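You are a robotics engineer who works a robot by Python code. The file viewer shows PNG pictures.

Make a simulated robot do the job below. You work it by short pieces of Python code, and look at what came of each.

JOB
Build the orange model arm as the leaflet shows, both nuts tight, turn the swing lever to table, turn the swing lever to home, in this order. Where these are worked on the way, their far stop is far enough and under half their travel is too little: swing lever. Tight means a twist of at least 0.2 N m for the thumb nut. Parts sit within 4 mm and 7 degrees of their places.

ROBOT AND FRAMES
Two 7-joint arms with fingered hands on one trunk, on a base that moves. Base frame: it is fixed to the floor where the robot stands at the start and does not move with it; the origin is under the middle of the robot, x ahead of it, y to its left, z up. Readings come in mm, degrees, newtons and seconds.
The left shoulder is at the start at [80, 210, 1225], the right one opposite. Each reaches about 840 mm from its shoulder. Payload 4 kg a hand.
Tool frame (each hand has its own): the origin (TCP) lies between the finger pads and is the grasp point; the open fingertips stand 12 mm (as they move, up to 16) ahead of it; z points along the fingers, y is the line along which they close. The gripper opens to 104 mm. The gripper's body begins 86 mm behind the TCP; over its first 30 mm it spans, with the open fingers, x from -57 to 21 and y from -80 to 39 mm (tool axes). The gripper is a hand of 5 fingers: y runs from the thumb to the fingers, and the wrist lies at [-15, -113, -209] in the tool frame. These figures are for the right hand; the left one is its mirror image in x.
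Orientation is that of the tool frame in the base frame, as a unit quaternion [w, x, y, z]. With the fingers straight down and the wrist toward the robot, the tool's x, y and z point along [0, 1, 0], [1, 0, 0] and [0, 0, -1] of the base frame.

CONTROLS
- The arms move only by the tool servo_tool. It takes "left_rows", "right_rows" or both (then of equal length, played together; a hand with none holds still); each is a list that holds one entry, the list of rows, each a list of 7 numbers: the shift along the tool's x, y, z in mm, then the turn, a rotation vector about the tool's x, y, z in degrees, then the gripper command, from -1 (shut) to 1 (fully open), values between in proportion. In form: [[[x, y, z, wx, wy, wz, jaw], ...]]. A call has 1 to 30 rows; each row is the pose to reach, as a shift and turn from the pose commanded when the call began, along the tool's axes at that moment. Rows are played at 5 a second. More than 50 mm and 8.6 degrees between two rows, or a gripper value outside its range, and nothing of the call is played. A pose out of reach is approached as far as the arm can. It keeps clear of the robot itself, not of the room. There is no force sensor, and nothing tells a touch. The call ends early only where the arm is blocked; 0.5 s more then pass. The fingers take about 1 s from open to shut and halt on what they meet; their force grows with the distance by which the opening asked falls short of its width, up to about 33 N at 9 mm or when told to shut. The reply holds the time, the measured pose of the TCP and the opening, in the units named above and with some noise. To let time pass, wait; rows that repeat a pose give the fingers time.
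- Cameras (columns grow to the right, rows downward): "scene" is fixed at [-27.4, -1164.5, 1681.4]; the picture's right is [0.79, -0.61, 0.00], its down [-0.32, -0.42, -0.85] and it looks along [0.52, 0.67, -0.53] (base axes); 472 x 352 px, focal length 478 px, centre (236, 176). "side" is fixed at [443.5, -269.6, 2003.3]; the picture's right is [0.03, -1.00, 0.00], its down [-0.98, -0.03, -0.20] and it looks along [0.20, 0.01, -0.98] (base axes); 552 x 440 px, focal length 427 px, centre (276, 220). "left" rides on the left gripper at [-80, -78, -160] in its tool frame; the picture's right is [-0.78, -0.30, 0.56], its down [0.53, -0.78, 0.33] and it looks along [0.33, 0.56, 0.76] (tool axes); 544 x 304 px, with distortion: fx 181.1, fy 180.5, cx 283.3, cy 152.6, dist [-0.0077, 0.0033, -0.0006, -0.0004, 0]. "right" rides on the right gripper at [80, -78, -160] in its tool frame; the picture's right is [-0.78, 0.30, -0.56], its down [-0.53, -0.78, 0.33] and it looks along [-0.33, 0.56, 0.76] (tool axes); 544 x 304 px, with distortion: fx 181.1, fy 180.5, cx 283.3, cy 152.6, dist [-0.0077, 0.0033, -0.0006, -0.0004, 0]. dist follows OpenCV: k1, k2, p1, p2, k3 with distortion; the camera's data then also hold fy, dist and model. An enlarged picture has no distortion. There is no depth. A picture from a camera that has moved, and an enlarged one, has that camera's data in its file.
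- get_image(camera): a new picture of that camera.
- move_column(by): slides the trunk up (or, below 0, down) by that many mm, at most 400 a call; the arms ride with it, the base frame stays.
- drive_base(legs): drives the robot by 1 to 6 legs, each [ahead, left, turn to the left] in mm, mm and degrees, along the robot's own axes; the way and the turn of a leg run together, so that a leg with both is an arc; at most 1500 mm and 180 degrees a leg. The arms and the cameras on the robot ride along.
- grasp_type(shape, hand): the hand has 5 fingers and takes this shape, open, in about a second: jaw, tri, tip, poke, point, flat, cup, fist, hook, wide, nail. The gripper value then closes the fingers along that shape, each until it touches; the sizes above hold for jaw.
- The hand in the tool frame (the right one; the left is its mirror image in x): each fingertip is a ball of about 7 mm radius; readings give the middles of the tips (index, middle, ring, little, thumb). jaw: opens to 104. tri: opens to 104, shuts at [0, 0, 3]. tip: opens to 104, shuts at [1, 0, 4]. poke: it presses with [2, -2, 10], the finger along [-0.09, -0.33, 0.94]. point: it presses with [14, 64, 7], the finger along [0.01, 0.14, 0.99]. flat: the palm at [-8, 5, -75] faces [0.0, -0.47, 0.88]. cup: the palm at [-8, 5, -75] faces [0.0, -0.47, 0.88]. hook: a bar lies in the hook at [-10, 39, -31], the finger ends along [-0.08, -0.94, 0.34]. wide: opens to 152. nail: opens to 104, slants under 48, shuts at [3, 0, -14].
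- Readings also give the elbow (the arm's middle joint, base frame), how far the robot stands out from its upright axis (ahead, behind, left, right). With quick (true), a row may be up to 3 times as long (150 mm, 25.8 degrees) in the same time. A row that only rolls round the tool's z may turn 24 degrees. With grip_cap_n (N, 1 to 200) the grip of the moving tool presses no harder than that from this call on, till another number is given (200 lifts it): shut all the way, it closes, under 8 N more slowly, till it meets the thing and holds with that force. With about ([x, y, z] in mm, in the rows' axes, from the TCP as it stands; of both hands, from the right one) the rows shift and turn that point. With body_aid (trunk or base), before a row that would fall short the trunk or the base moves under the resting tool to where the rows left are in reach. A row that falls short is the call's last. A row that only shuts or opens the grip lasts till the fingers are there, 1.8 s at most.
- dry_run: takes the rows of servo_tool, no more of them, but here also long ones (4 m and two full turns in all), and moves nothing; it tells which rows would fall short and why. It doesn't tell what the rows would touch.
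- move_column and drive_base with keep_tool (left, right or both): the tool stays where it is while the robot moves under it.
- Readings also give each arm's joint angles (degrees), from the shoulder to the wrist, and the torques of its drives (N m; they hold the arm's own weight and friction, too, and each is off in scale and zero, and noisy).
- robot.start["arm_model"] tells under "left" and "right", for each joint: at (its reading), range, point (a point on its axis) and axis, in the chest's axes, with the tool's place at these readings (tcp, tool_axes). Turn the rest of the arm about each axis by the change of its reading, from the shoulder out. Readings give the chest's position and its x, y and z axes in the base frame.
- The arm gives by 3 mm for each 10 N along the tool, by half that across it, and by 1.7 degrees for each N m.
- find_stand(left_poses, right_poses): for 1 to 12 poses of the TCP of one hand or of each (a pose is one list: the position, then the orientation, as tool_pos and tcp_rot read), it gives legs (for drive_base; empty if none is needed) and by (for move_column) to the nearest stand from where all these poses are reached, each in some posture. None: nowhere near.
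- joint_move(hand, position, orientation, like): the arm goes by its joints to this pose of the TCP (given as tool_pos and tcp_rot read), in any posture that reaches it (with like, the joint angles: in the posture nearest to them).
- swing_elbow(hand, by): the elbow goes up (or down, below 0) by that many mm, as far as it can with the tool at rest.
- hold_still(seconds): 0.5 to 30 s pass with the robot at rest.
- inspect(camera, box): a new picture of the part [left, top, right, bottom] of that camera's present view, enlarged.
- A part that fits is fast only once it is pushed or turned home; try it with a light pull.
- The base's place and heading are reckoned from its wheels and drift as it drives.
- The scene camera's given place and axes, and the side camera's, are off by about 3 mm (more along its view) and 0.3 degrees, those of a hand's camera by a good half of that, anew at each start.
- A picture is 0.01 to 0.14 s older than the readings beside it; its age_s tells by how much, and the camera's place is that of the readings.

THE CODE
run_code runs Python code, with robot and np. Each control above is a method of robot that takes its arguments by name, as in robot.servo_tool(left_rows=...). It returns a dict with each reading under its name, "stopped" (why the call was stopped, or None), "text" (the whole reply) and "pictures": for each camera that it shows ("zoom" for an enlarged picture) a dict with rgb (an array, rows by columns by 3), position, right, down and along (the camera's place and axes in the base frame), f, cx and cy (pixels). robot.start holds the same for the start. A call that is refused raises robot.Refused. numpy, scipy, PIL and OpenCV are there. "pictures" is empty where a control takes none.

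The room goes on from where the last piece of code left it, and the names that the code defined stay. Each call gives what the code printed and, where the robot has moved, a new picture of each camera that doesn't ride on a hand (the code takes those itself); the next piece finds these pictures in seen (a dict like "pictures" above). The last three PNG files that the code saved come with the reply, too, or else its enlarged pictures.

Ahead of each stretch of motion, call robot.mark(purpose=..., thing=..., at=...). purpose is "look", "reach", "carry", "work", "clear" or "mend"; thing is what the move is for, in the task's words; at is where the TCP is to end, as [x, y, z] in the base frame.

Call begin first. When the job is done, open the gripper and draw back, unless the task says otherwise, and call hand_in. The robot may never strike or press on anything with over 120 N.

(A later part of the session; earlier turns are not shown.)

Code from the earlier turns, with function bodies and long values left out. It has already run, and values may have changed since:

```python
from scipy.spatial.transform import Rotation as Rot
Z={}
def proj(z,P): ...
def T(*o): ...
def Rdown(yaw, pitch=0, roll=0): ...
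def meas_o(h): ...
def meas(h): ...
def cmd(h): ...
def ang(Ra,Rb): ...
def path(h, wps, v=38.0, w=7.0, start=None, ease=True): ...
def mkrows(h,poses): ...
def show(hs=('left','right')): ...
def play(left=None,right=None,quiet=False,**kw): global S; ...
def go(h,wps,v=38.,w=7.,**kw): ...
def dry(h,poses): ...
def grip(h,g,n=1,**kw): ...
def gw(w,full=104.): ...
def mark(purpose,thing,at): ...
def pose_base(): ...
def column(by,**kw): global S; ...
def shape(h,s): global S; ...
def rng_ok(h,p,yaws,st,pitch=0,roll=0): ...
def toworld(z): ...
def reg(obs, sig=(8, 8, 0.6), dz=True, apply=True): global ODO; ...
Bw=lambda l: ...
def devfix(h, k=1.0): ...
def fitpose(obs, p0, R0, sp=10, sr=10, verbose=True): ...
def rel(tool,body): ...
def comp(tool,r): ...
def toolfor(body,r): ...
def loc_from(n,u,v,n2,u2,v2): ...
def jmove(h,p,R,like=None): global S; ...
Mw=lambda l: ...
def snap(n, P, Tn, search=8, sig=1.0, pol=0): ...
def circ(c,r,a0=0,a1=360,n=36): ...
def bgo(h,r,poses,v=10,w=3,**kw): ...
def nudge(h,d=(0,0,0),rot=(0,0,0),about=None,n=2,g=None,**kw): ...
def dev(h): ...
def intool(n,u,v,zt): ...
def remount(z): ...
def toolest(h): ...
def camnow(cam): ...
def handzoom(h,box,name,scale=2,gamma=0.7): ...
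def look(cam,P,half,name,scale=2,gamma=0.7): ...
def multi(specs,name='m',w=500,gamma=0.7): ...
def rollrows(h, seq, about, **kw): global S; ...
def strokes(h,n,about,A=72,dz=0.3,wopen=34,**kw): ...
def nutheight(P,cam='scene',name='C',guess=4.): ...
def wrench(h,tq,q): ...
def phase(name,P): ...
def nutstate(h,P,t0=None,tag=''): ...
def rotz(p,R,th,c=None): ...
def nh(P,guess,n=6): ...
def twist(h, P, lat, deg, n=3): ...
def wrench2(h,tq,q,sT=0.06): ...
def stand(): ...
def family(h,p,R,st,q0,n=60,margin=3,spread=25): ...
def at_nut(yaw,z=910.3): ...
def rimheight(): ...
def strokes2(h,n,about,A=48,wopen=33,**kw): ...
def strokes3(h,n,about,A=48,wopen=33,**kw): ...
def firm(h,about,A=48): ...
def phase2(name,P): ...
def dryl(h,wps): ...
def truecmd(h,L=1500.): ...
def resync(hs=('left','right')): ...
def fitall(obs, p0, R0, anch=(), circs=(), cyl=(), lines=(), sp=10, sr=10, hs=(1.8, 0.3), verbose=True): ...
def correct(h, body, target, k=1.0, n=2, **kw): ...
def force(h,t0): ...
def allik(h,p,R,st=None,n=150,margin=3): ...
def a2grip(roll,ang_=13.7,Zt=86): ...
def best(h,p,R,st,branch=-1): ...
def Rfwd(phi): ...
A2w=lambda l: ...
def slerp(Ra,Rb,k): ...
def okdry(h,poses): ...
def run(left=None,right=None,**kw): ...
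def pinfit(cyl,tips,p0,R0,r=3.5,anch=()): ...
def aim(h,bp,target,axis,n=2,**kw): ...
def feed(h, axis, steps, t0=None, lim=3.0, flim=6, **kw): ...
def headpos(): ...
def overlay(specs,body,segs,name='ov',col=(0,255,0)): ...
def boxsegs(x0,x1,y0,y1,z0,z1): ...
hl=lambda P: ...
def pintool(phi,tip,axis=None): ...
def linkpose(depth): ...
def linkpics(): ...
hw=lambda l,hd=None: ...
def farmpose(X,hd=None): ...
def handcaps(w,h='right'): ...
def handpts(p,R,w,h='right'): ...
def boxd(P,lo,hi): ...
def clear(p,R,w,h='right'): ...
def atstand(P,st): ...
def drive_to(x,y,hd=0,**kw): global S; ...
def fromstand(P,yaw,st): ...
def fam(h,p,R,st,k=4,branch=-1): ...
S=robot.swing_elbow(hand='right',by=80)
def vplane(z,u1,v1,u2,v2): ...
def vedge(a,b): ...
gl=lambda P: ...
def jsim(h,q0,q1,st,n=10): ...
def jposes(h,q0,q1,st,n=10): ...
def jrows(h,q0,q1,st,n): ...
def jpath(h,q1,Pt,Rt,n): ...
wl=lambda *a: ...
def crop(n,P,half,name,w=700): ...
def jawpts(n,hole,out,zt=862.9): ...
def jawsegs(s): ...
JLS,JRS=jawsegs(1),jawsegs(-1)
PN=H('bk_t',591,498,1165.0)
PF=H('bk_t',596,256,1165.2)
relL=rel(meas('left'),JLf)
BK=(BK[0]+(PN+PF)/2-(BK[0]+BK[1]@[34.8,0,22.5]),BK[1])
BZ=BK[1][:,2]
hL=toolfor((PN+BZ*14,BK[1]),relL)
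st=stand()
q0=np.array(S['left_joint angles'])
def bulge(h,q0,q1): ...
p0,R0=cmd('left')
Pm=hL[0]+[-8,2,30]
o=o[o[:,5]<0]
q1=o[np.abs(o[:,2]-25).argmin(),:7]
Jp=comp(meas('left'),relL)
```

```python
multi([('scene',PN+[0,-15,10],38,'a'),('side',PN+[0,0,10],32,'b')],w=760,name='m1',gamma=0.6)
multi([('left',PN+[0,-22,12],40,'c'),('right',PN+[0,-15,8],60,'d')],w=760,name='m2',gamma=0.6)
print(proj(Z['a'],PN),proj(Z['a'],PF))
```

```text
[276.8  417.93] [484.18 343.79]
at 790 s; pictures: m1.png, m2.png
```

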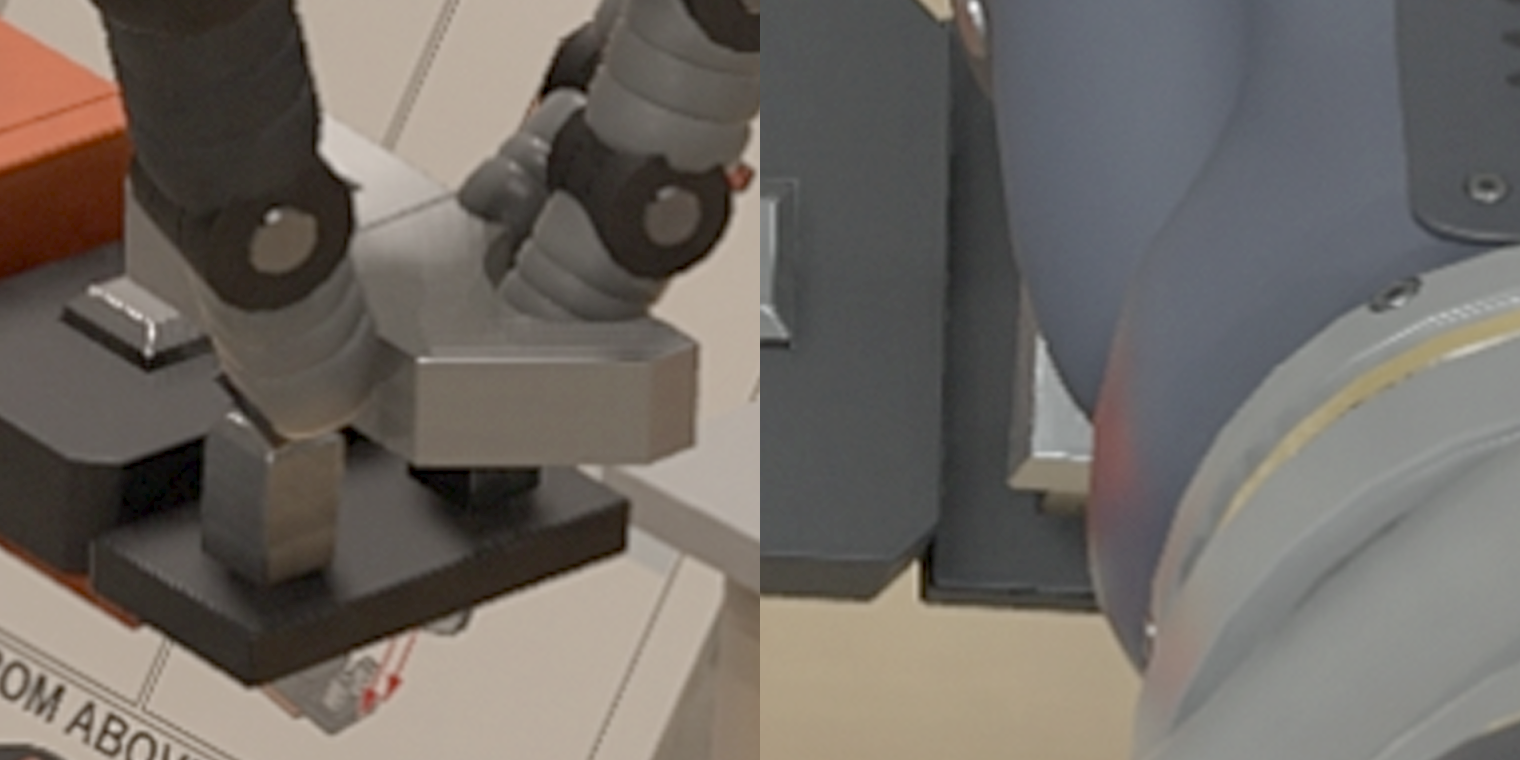

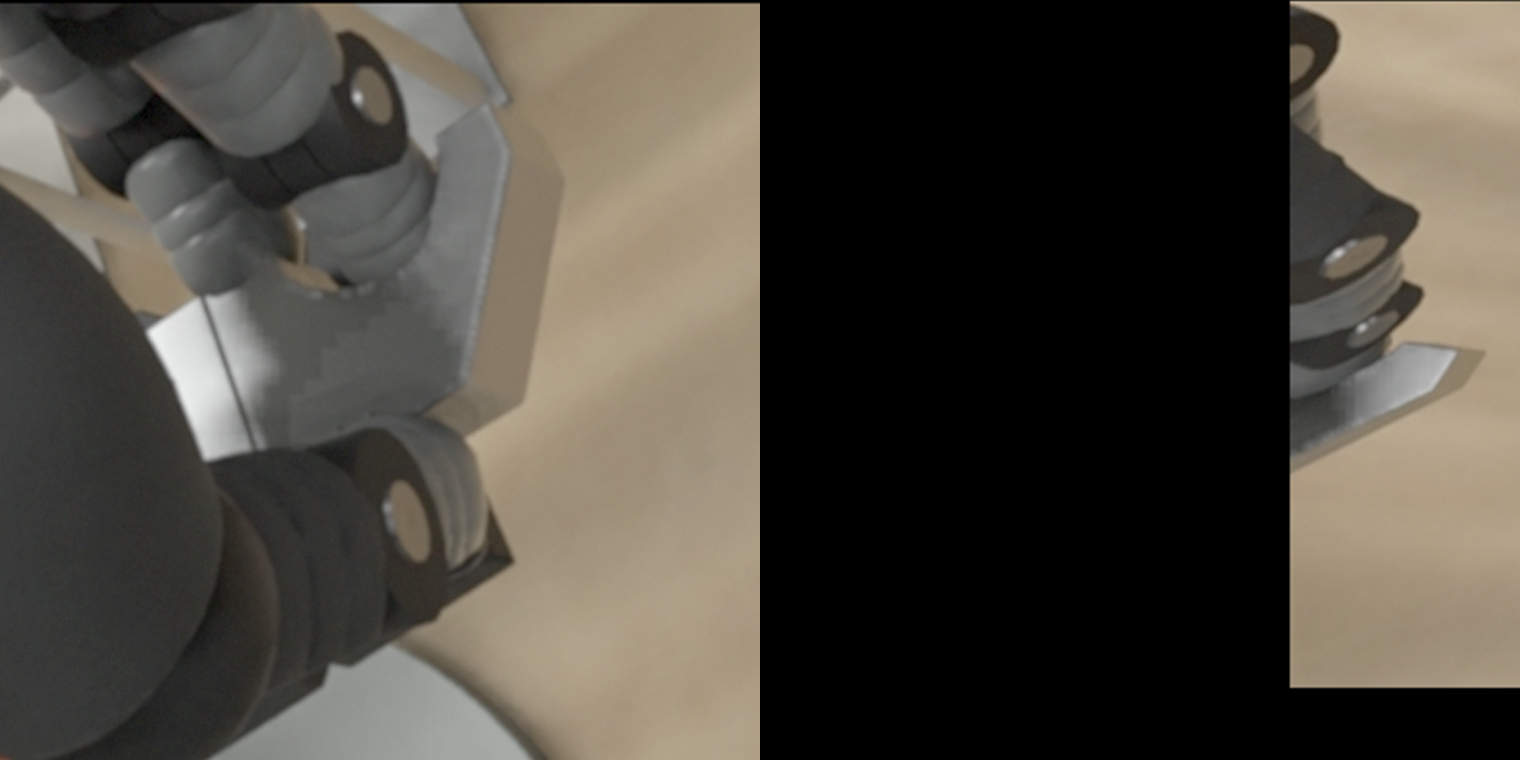

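```python
c1,e1=T('a',248,688,'bk_t',660,655); c2,e2=T('a',250,647,'bk_t',668,638); c3,e3=T('a',629,500,'bk_t',675,208); c4,e4=T('a',92,543,'bk_t',444,629)
for c,e in ((c1,e1),(c2,e2),(c3,e3),(c4,e4)): print(c,e,BK[1].T@(c-BK[0]))
print('plate edge slope',(c2-c4)/np.linalg.norm(c2-c4),(c3-c2)/np.linalg.norm(c3-c2),BK[1][:,0],BK[1][:,1])
ob=[('a',(35.8,-11.9,11.9),416,359),('a',(35.8,-11.9,0),414,464),('a',(49.9,6.1,11.9),651,362),('a',(49.9,6.1,0),648,462),('a',(49.9,12.2,11.9),697,346),('a',(49.9,12.2,0),694,445),('a',(-10.7,-11.9,11.9),126,182),('a',(-10.7,-11.9,0),125,278),
('b',(-10.7,-11.9,11.9),1030,456),('b',(-10.7,-11.9,0),1007,487),
('c',(49.9,12.2,11.9),488,104),('c',(49.9,6.1,11.9),508,150),('c',(35.8,-11.9,11.9),462,383),('c',(43.3,12.2,11.9),437,135),('c',(35.8,-11.9,0),524,402),('c',(49.9,6.1,0),564,181)]
cy=[('a',(0,12.2,11.9),(1,0,0),0,325,118),('a',(0,12.2,11.9),(1,0,0),0,450,191),('b',(0,-11.9,11.9),(1,0,0),0,1088,459),('b',(-10.7,0,0),(0,1,0),0,1022,290),
('c',(11.7,0,11.9),(0,1,0),0,202,296),('c',(11.7,0,11.9),(0,1,0),0,254,447),('c',(0,12.2,11.9),(1,0,0),0,150,330)]
Jf=fitall(ob,*Jp,anch=[('c',c1,512,561)],cyl=cy)
print(BK[1].T@(Jf[0]-PN),np.degrees(Rot.from_matrix(BK[1].T@Jf[1]).as_rotvec()))
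overlay(['a','b'],Jf,JLS)
```

```text
[ 675.44 -395.53 1142.56] [0.26, 0.26] [ 46.43 -25.9    0.49]
[ 675.9  -395.56 1147.2 ] [0.61, 0.61] [ 46.3  -25.41   5.12]
[ 726.57 -396.35 1148.38] [0.16, 0.16] [46.4  25.28  5.99]
[ 676.04 -370.33 1148.72] [0.26, 0.26] [ 21.04 -25.59   5.83]
plate edge slope [-0.01 -1.   -0.06] [ 1.   -0.02  0.02] [-0.01 -1.   -0.03] [ 1.   -0.01  0.01]
fit shift [-0.78  0.25 -0.14] rot [-0.17 -2.38 -2.64] sd [0.23 0.23 0.31 0.49 0.76 0.37] 
 cams ['left'] [-0.26  1.32 -1.86 -0.05  0.01 -0.03] 
 res [ 0.  -0.1 -0.1  0.1  0.1 -0.2 -0.1  0.5  0.3 -0.4  0.1  0.3  0.1 -0.3  0.1  0.6 -0.1  0.   0.   0.  -0.1 -0.3  0.2  0.1  0.2  0.1 -0.2  0.1 -0.1  0.2  0.2 -0.   0.2 -0.  -0.2  0.   0.1  0.2  0.1
  0.2 -0.2]
[-0.68  0.56 14.01] [ 2.58 -0.28 -2.61]
at 790 s; pictures: ov.png
```

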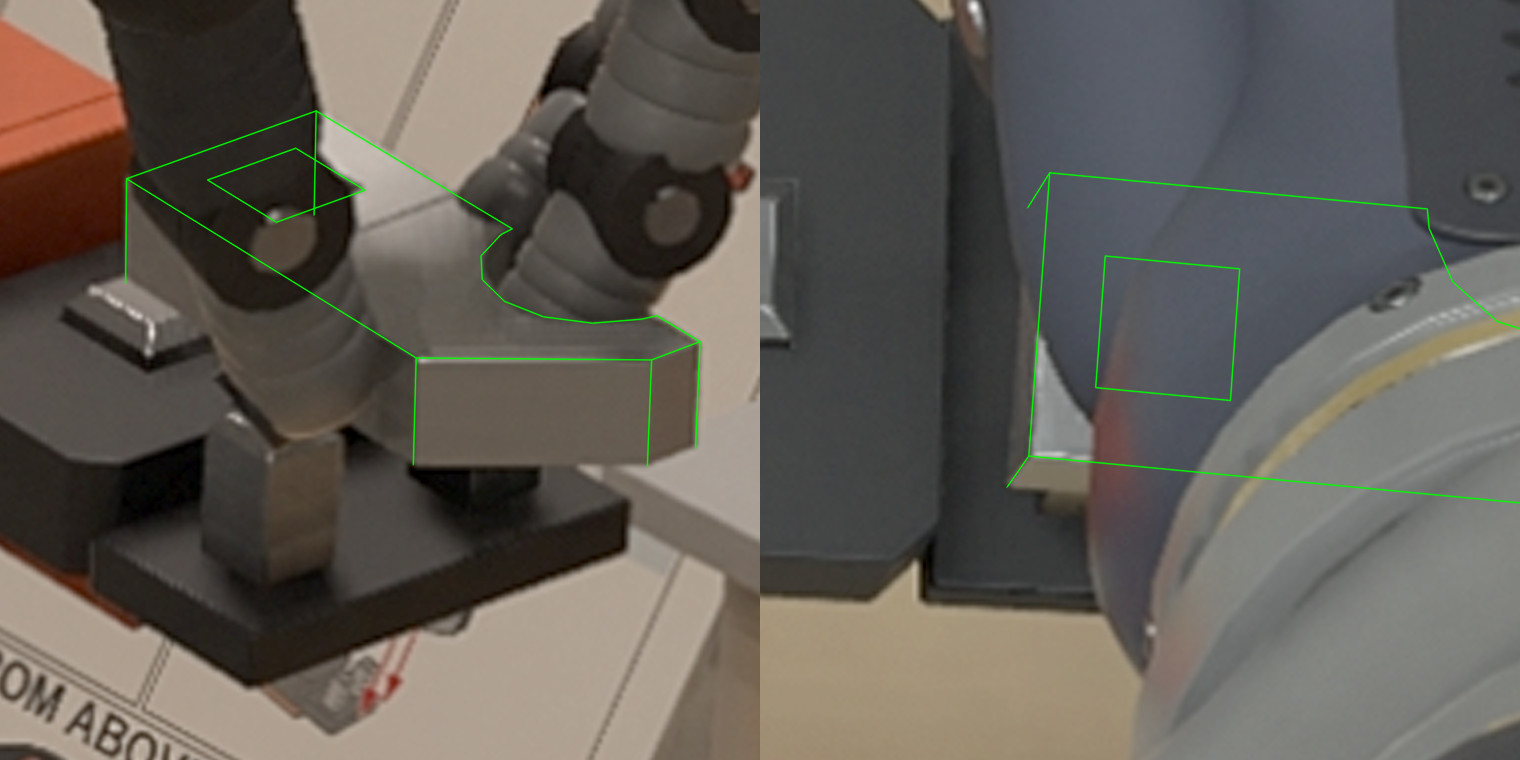

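```python
relL=rel(meas('left'),Jf)
correct('left',Jf,(PN+BZ*2.5,BK[1]),n=3)
Jp=comp(meas('left'),relL); print(BK[1].T@(Jp[0]-PN),np.degrees(Rot.from_matrix(BK[1].T@Jp[1]).as_rotvec()))
multi([('scene',PN+[0,-15,2],38,'a'),('side',PN+[0,0,5],32,'b')],w=760,name='m1',gamma=0.6)
overlay(['a','b'],Jp,JLS)
```

```text
left at [ 691.05 -410.24 1177.6 ] dev [ 1.61  0.4  -0.46] rot [-0.01 -0.09  0.14] w 12.5 q [-69.  54.  25.  60. -48. -83.  40.] el [ 374. -200. 1269.]
[0.11 0.22 1.92] [-0.04  0.1   0.2 ]
at 791 s; pictures: scene, side, m1.png, ov.png
```

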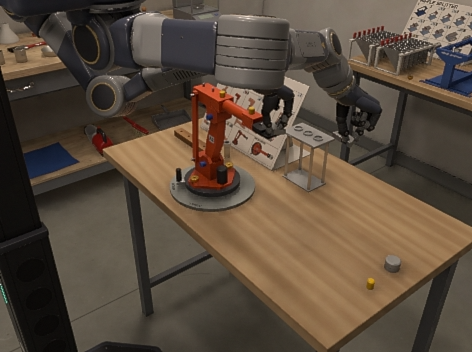

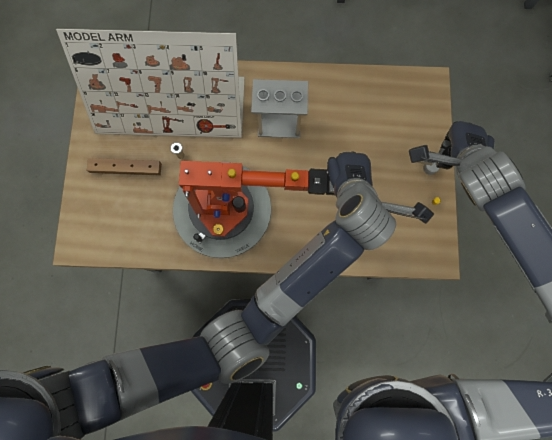

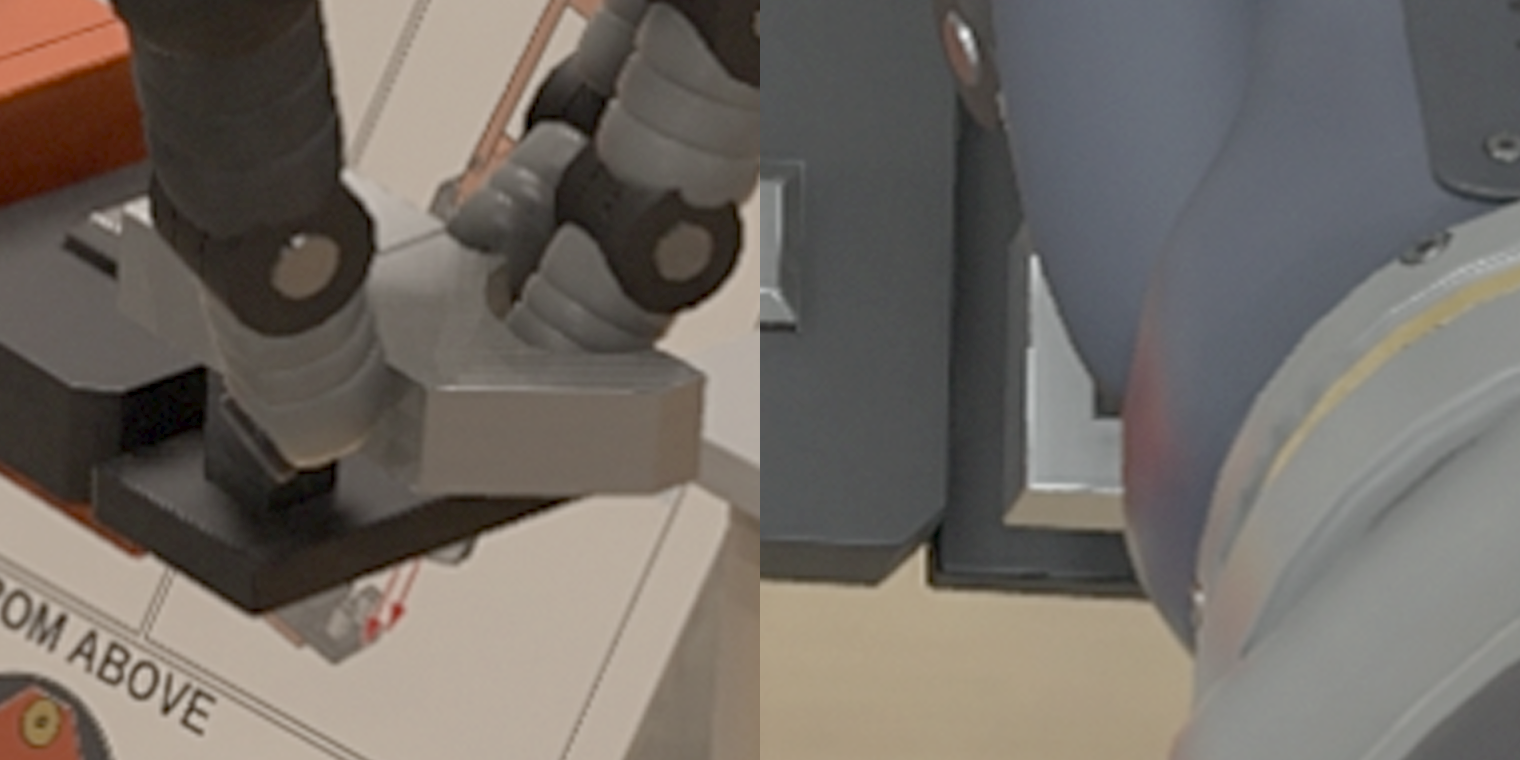

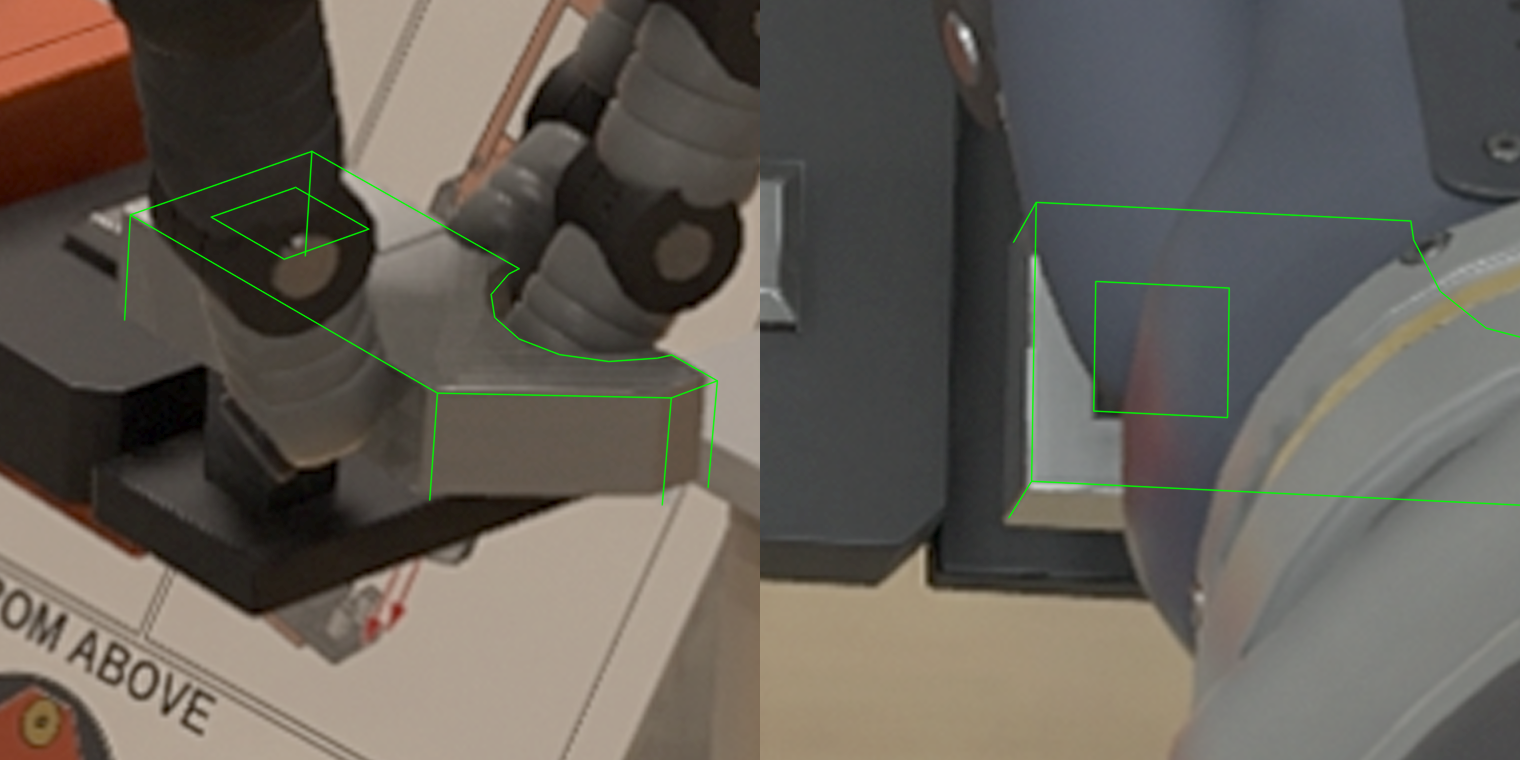

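```python
ob=[('a',(35.8,-11.9,11.9),426,388),('a',(35.8,-11.9,0),422,492),('a',(49.9,6.1,11.9),659,389),('a',(49.9,6.1,0),654,493),('a',(49.9,12.2,11.9),704,373),('a',(49.9,12.2,0),699,474),('a',(-10.7,-11.9,11.9),121,211),('a',(-10.7,-11.9,0),118,308),
('b',(-10.7,-11.9,11.9),1028,486),('b',(-10.7,-11.9,0),1003,524),('b',(-5.6,-5.6,11.9),1093,417)]
Jf=fitall(ob,*Jp,sr=1); e=BK[1].T@(Jf[0]-PN); print(e,np.degrees(Rot.from_matrix(BK[1].T@Jf[1]).as_rotvec()))
relL=rel(meas('left'),Jf); t00=np.array(S['left_joint torques'])
if max(abs(e[:2]))<1.5:
    nudge('left',-BK[1]@np.array([e[0],e[1],e[2]+4]),n=3); print(force('left',t00))
    Jp=comp(meas('left'),relL); print(BK[1].T@(Jp[0]-PN))
    multi([('scene',PN+[0,-15,2],38,'a'),('side',PN+[0,0,5],32,'b')],w=760,name='m1',gamma=0.6)
```

```text
fit shift [-0.73  0.39  1.2 ] rot [ 0.04 -0.97 -0.34] sd [0.24 0.28 0.39 0.55 0.91 0.45] 
 cams [] [] 
 res [ 0.  -0.2 -0.2  0.   0.2 -0.1 -0.1  0.2  0.3 -0.2  0.   0.3  0.  -0.4 -0.1  0.4 -0.   0.2  0.2 -0.2 -0.2  0.1]
[-0.31 -0.5   3.11] [ 0.95  0.15 -0.11]
left at [ 689.01 -411.59 1170.4 ] dev [-0.97 -0.87 -0.54] rot [-0.02 -0.24 -0.02] w 12.5 q [-69.  54.  25.  59. -48. -82.  40.] el [ 374. -199. 1265.]
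[-0.37  0.82 -0.82]
[ 1.29 -2.46 -4.04]
at 792 s; pictures: scene, side, m1.png
```

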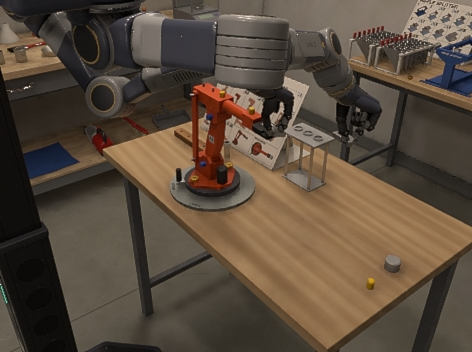

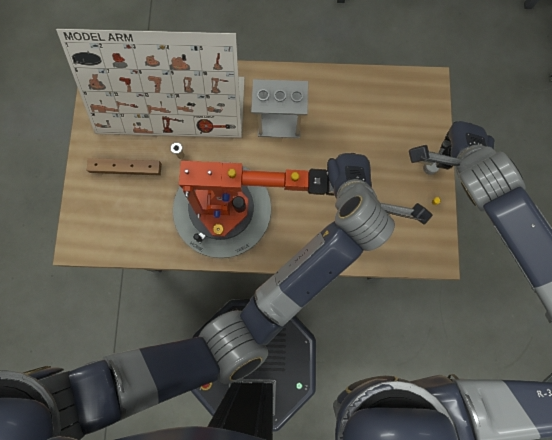

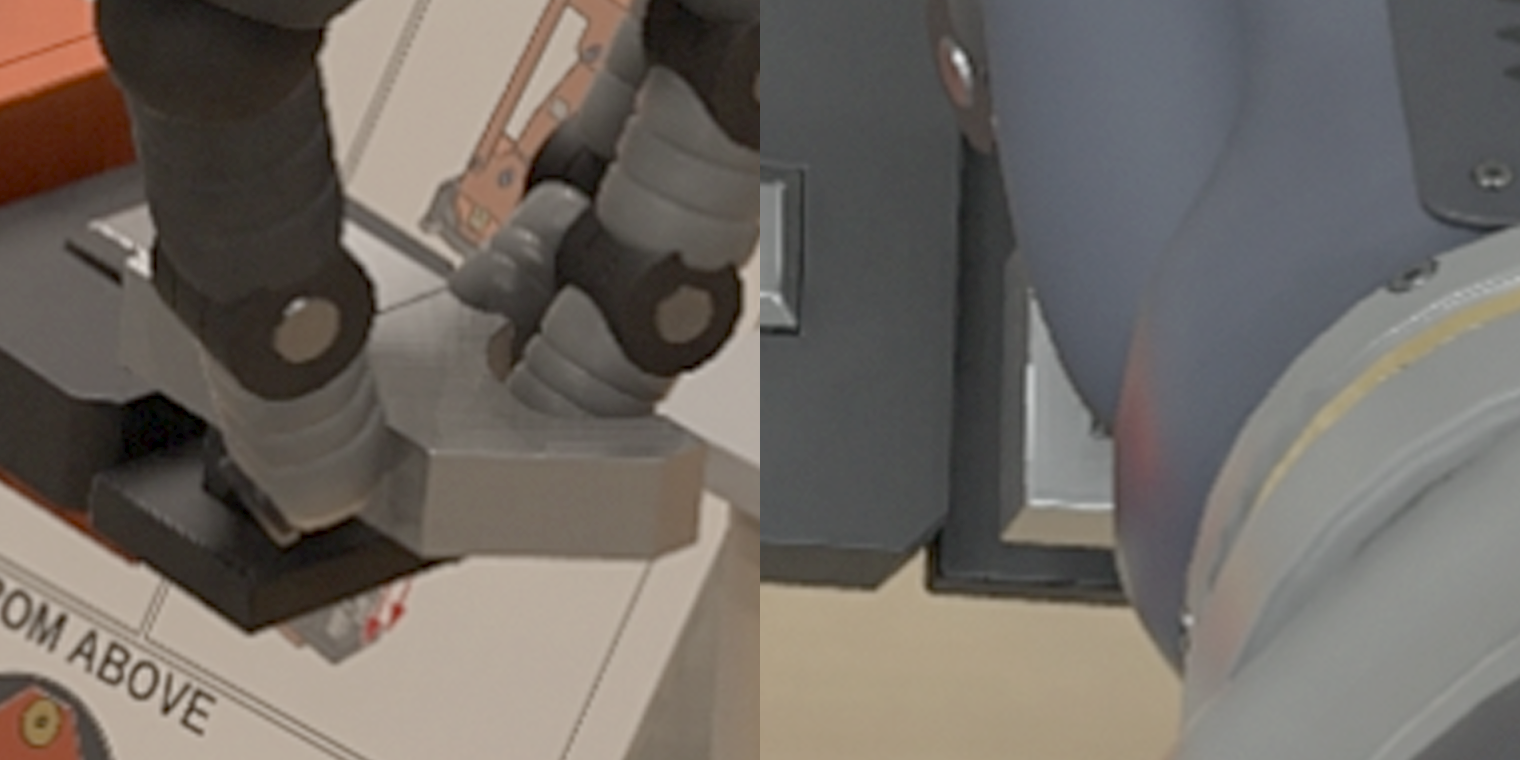

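```python
nudge('left',BK[1]@np.array([0,0.8,-4.]),n=3); print(force('left',t00))
Jp=comp(meas('left'),relL); print(BK[1].T@(Jp[0]-PN))
multi([('scene',PN+[0,-15,2],38,'a'),('side',PN+[0,0,5],32,'b')],w=760,name='m1',gamma=0.6)
```

```text
left at [ 690.95 -410.33 1166.6 ] dev [ 0.13  0.27 -0.35] rot [-0.01 -0.09  0.14] w 12.5 q [-69.  53.  25.  59. -48. -82.  41.] el [ 373. -198. 1263.]
[-0.45  0.18  0.19]
[ 0.15 -0.67 -7.88]
at 793 s; pictures: scene, side, m1.png
```

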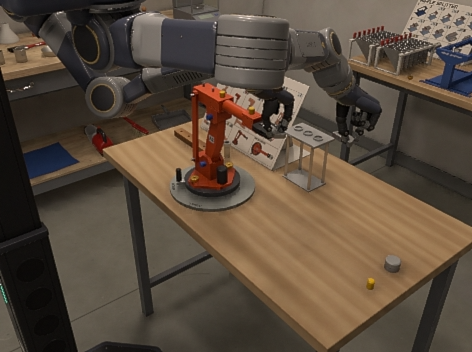

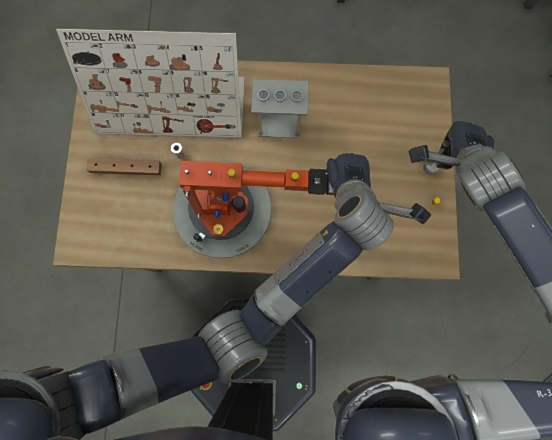

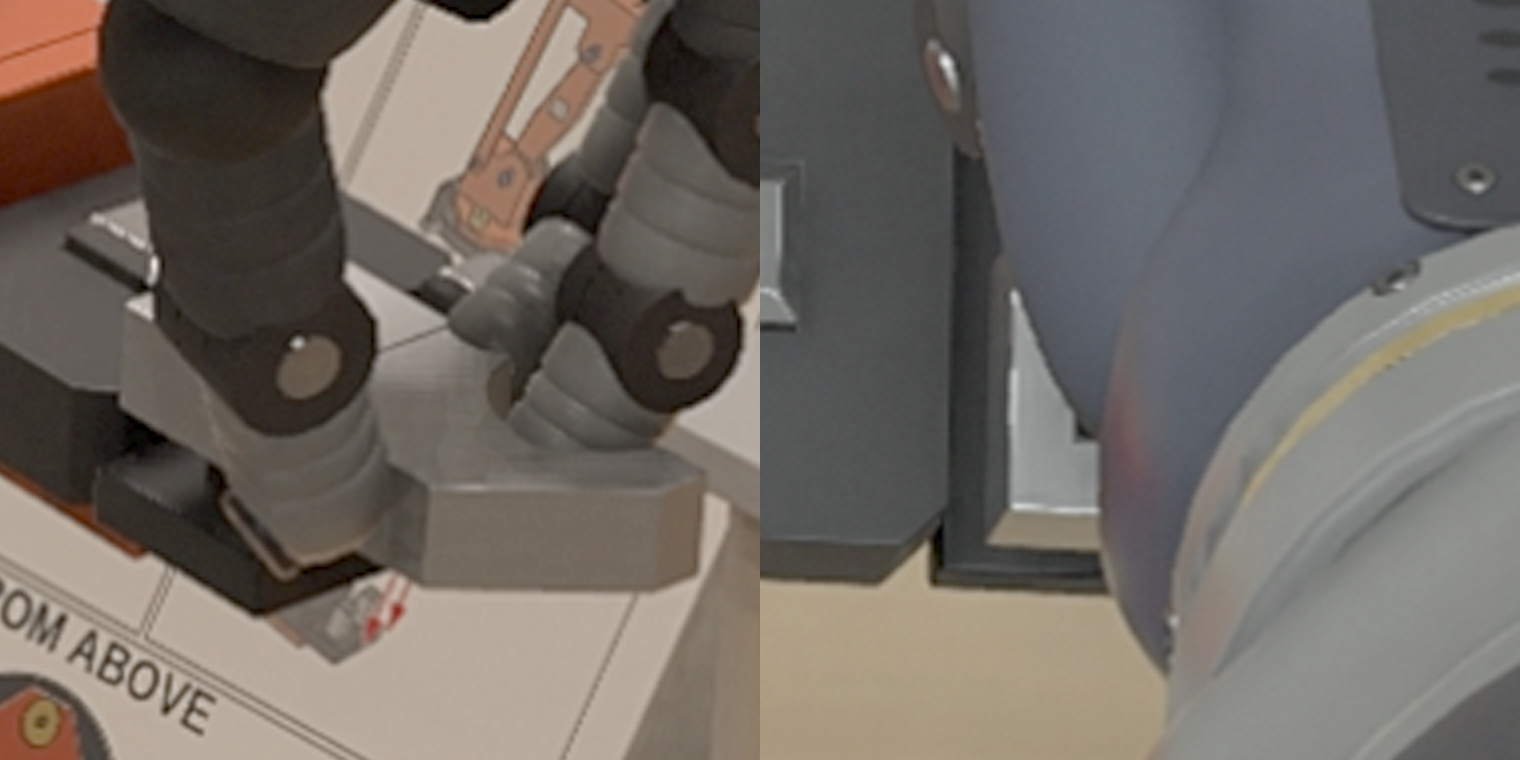

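```python
mark('work','jaw',cmd('left')[0]-BZ*13)
nudge('left',-BZ*12.5,n=4); print(force('left',t00))
Jp=comp(meas('left'),relL); print(BK[1].T@(Jp[0]-PN))
multi([('scene',PN+[0,-15,-8],38,'a'),('side',PN+[0,0,-5],32,'b')],w=760,name='m1',gamma=0.6)
print(proj(Z['a'],c1),proj(Z['a'],c4))
```

```text
left at [ 691.64 -410.55 1156.7 ] dev [ 0.74 -0.35  2.24] rot [-0.02 -0.24 -0.02] w 12.5 q [-69.  52.  25.  58. -48. -80.  42.] el [ 375. -192. 1262.]
[ 0.22  1.22 -1.1 ]
[  0.67   0.06 -17.79]
[257.08 526.99] [ 99.73 380.84]
at 794 s; pictures: scene, side, m1.png
```

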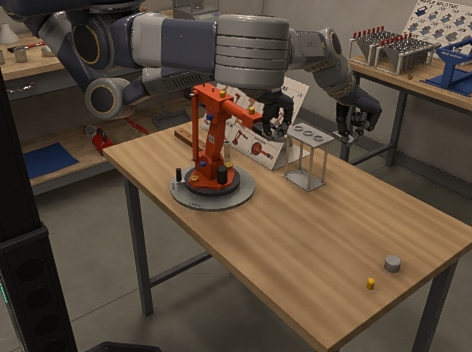

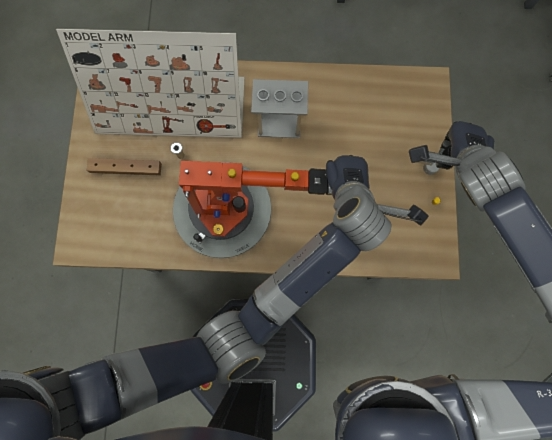

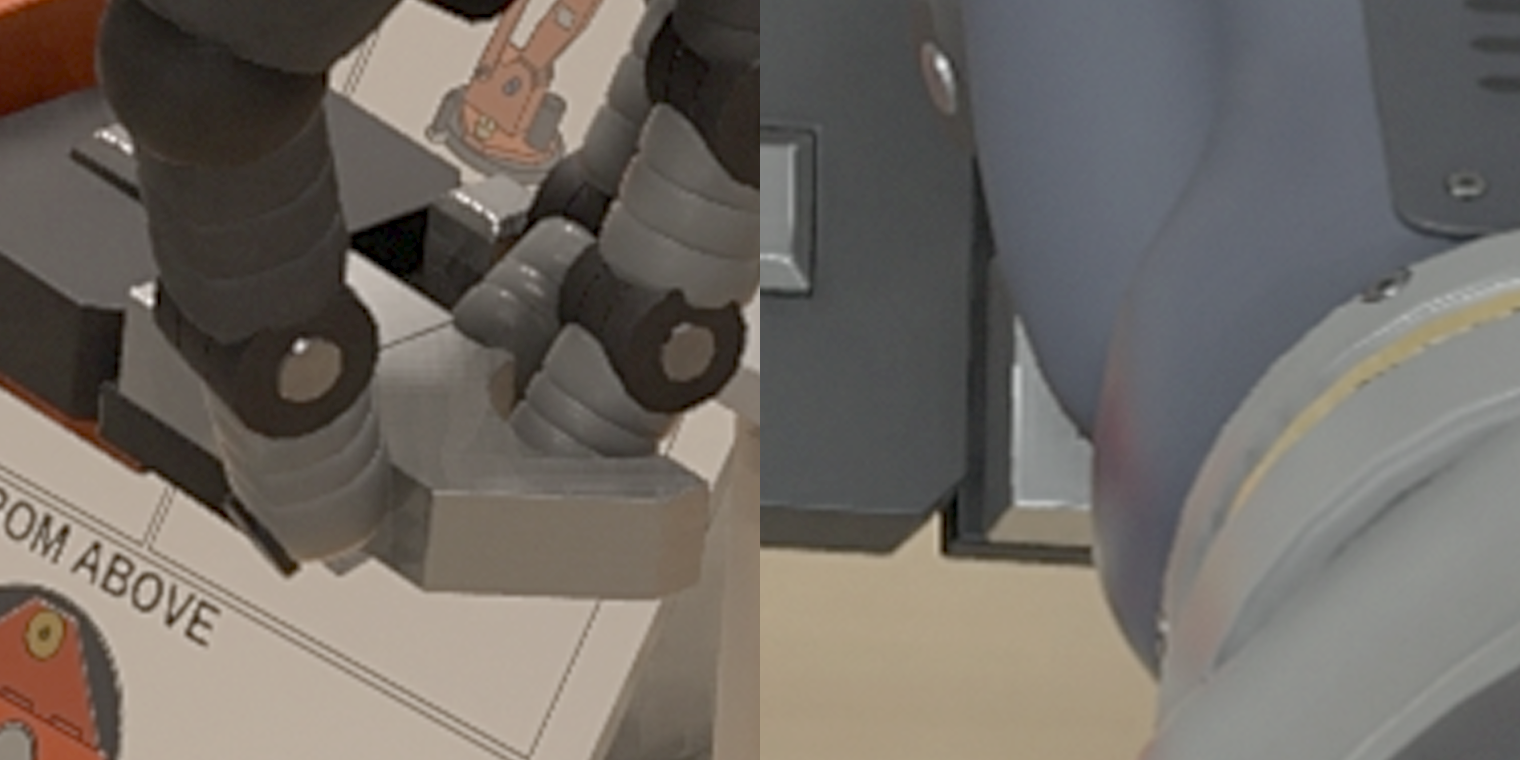

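```python
nudge('left',-BZ*3.5,n=2); print(force('left',t00))
Jp=comp(meas('left'),relL); print(BK[1].T@(Jp[0]-PN))
multi([('scene',PN+[0,-15,-8],38,'a'),('side',PN+[0,0,-5],32,'b')],w=760,name='m1',gamma=0.6)
```

```text
left at [ 690.55 -410.32 1153.3 ] dev [-0.37 -0.24  2.34] rot [-0.02 -0.25  0.14] w 12.5 q [-69.  52.  25.  58. -48. -80.  42.] el [ 372. -193. 1258.]
[ 0.87  1.9  -3.07]
[  0.58  -1.13 -21.18]
at 795 s; pictures: scene, side, m1.png
```

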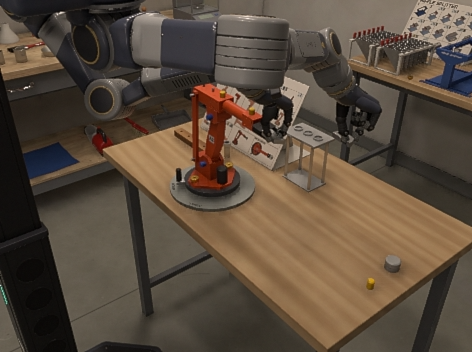

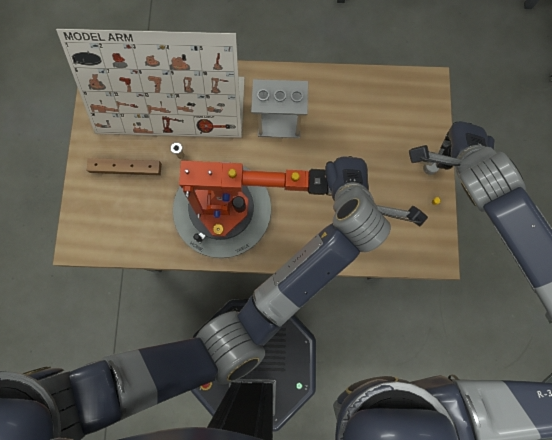

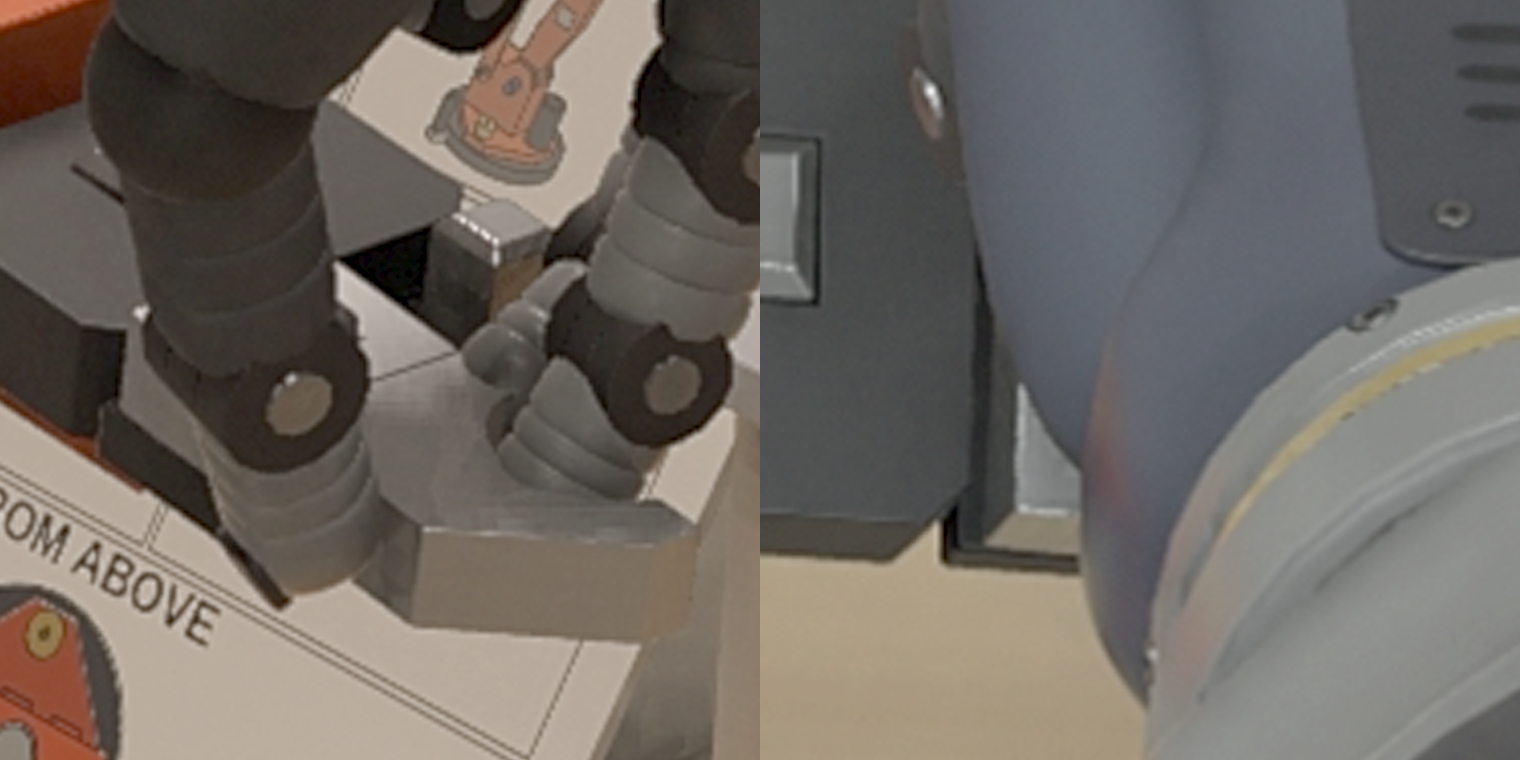

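```python
nudge('left',BZ*9.5,n=3); print(force('left',t00))
Jp=comp(meas('left'),relL); print(BK[1].T@(Jp[0]-PN))
multi([('scene',PN+[0,-15,-8],38,'a'),('side',PN+[0,0,-5],32,'b')],w=760,name='m1',gamma=0.6)
```

```text
left at [ 691.1  -408.04 1160.1 ] dev [ 0.25  2.35 -0.36] rot [ 0.06 -0.17  0.14] w 12.4 q [-69.  53.  25.  58. -48. -81.  41.] el [ 374. -195. 1261.]
[-0.86  0.72  1.19]
[ -1.95  -0.57 -14.42]
at 796 s; pictures: scene, side, m1.png
```

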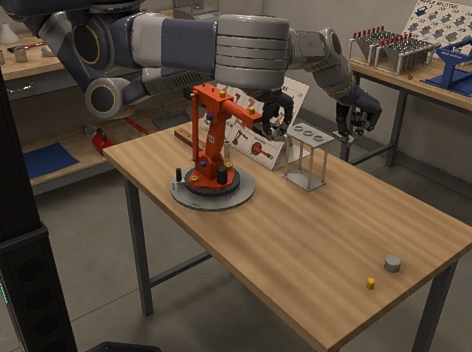

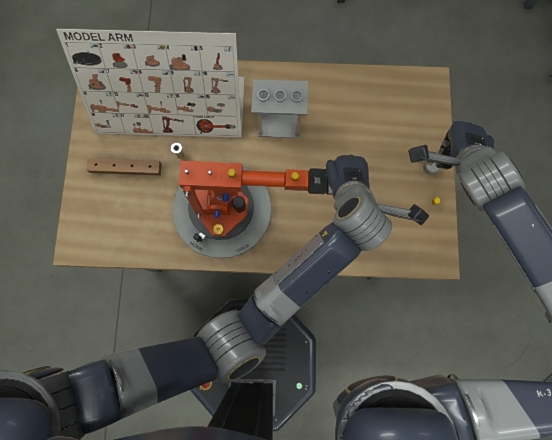

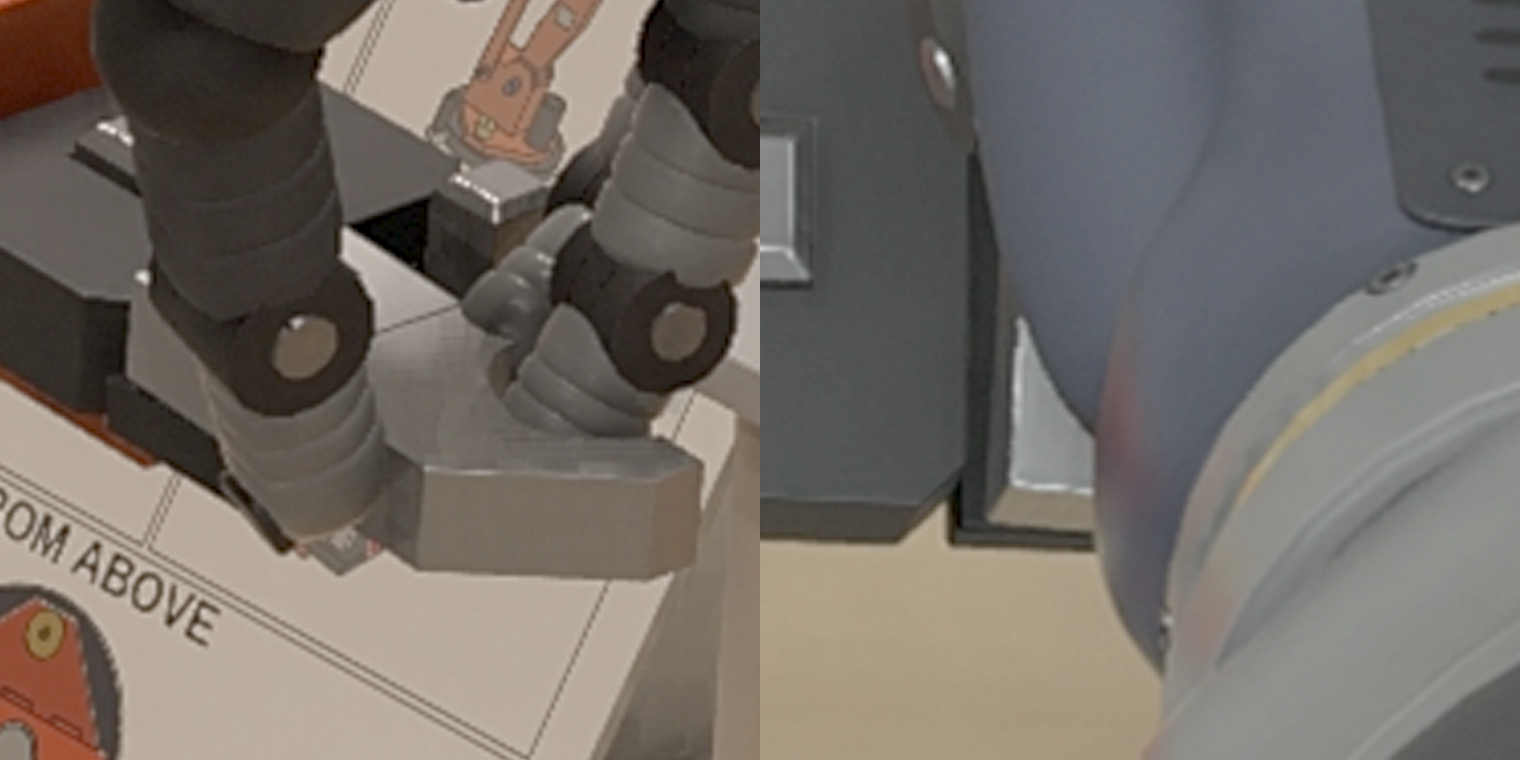

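```python
nudge('left',BZ*3.5+[0,-1,0],n=2); print(force('left',t00))
Jp=comp(meas('left'),relL); print(BK[1].T@(Jp[0]-PN))
multi([('scene',PN+[0,-15,-8],38,'a'),('side',PN+[0,0,-5],32,'b')],w=760,name='m1',gamma=0.6)
```

```text
left at [ 692.05 -410.06 1164.6 ] dev [1.22 1.44 0.65] rot [-0.02 -0.25  0.14] w 11.5 q [-69.  53.  25.  59. -48. -82.  41.] el [ 376. -196. 1262.]
[-0.29 -0.48  0.66]
[-0.07  0.45 -9.91]
at 797 s; pictures: scene, side, m1.png
```

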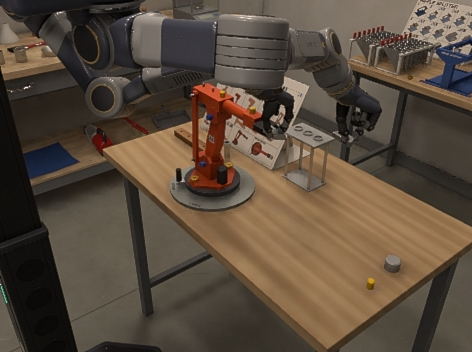

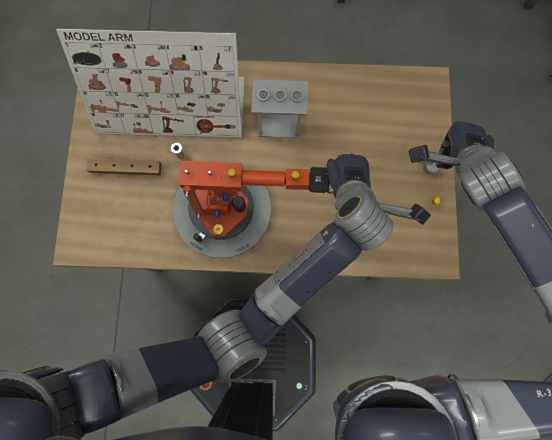

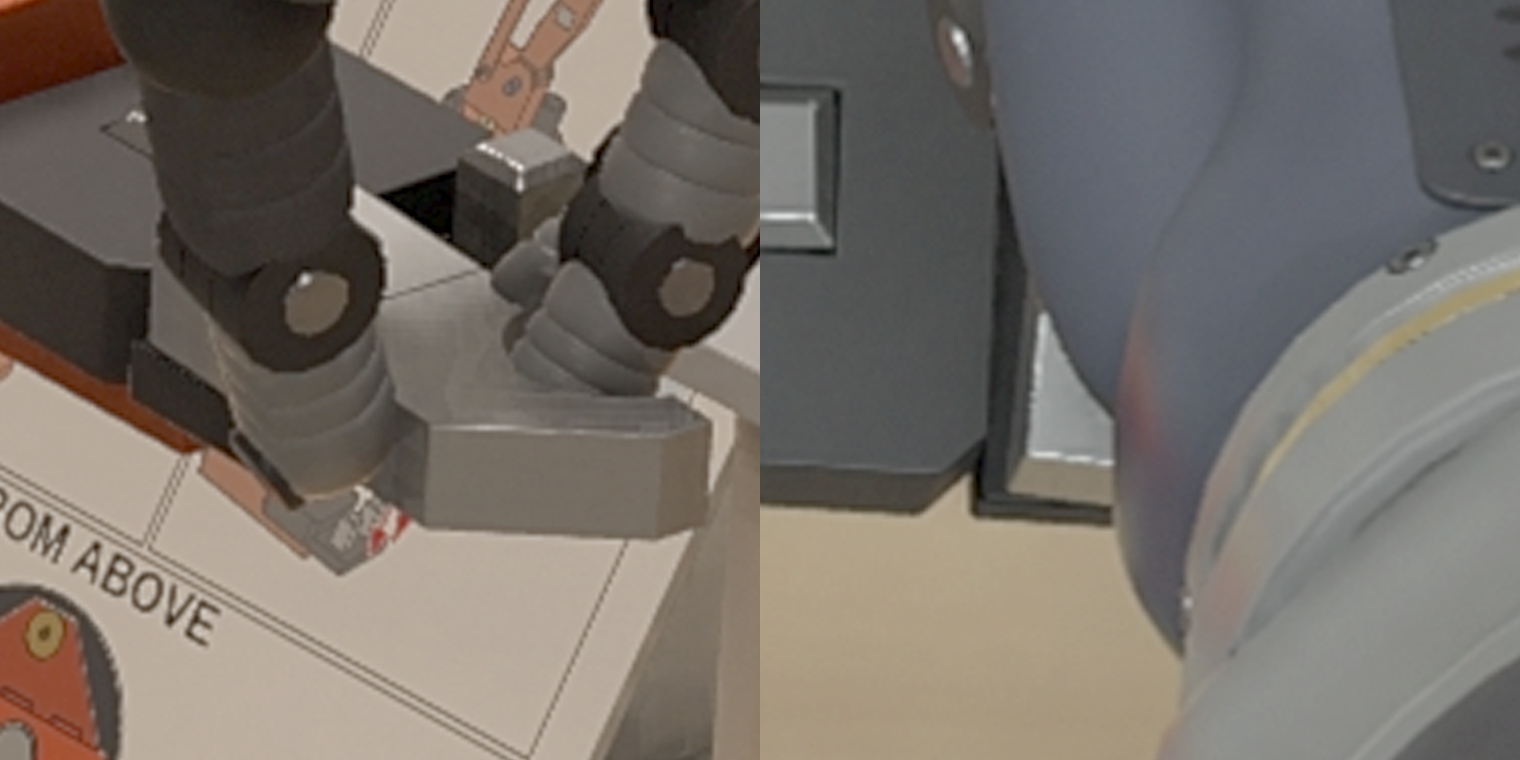

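```python
nudge('left',-BZ*15.5+[-0.3,0.5,0],n=5); print(force('left',t00))
Jp=comp(meas('left'),relL); print(BK[1].T@(Jp[0]-PN))
multi([('scene',PN+[0,5,-8],55,'a'),('side',PN+[10,20,-5],50,'b')],w=760,name='m1',gamma=0.6)
```

```text
left at [ 690.82 -411.53 1151.7 ] dev [ 0.18 -1.03  3.24] rot [-0.1  -0.32 -0.11] w 11.6 q [-69.  52.  24.  58. -48. -80.  42.] el [ 372. -192. 1259.]
[-0.08  1.19 -4.88]
[  1.83  -0.73 -22.79]
at 798 s; pictures: scene, side, m1.png
```

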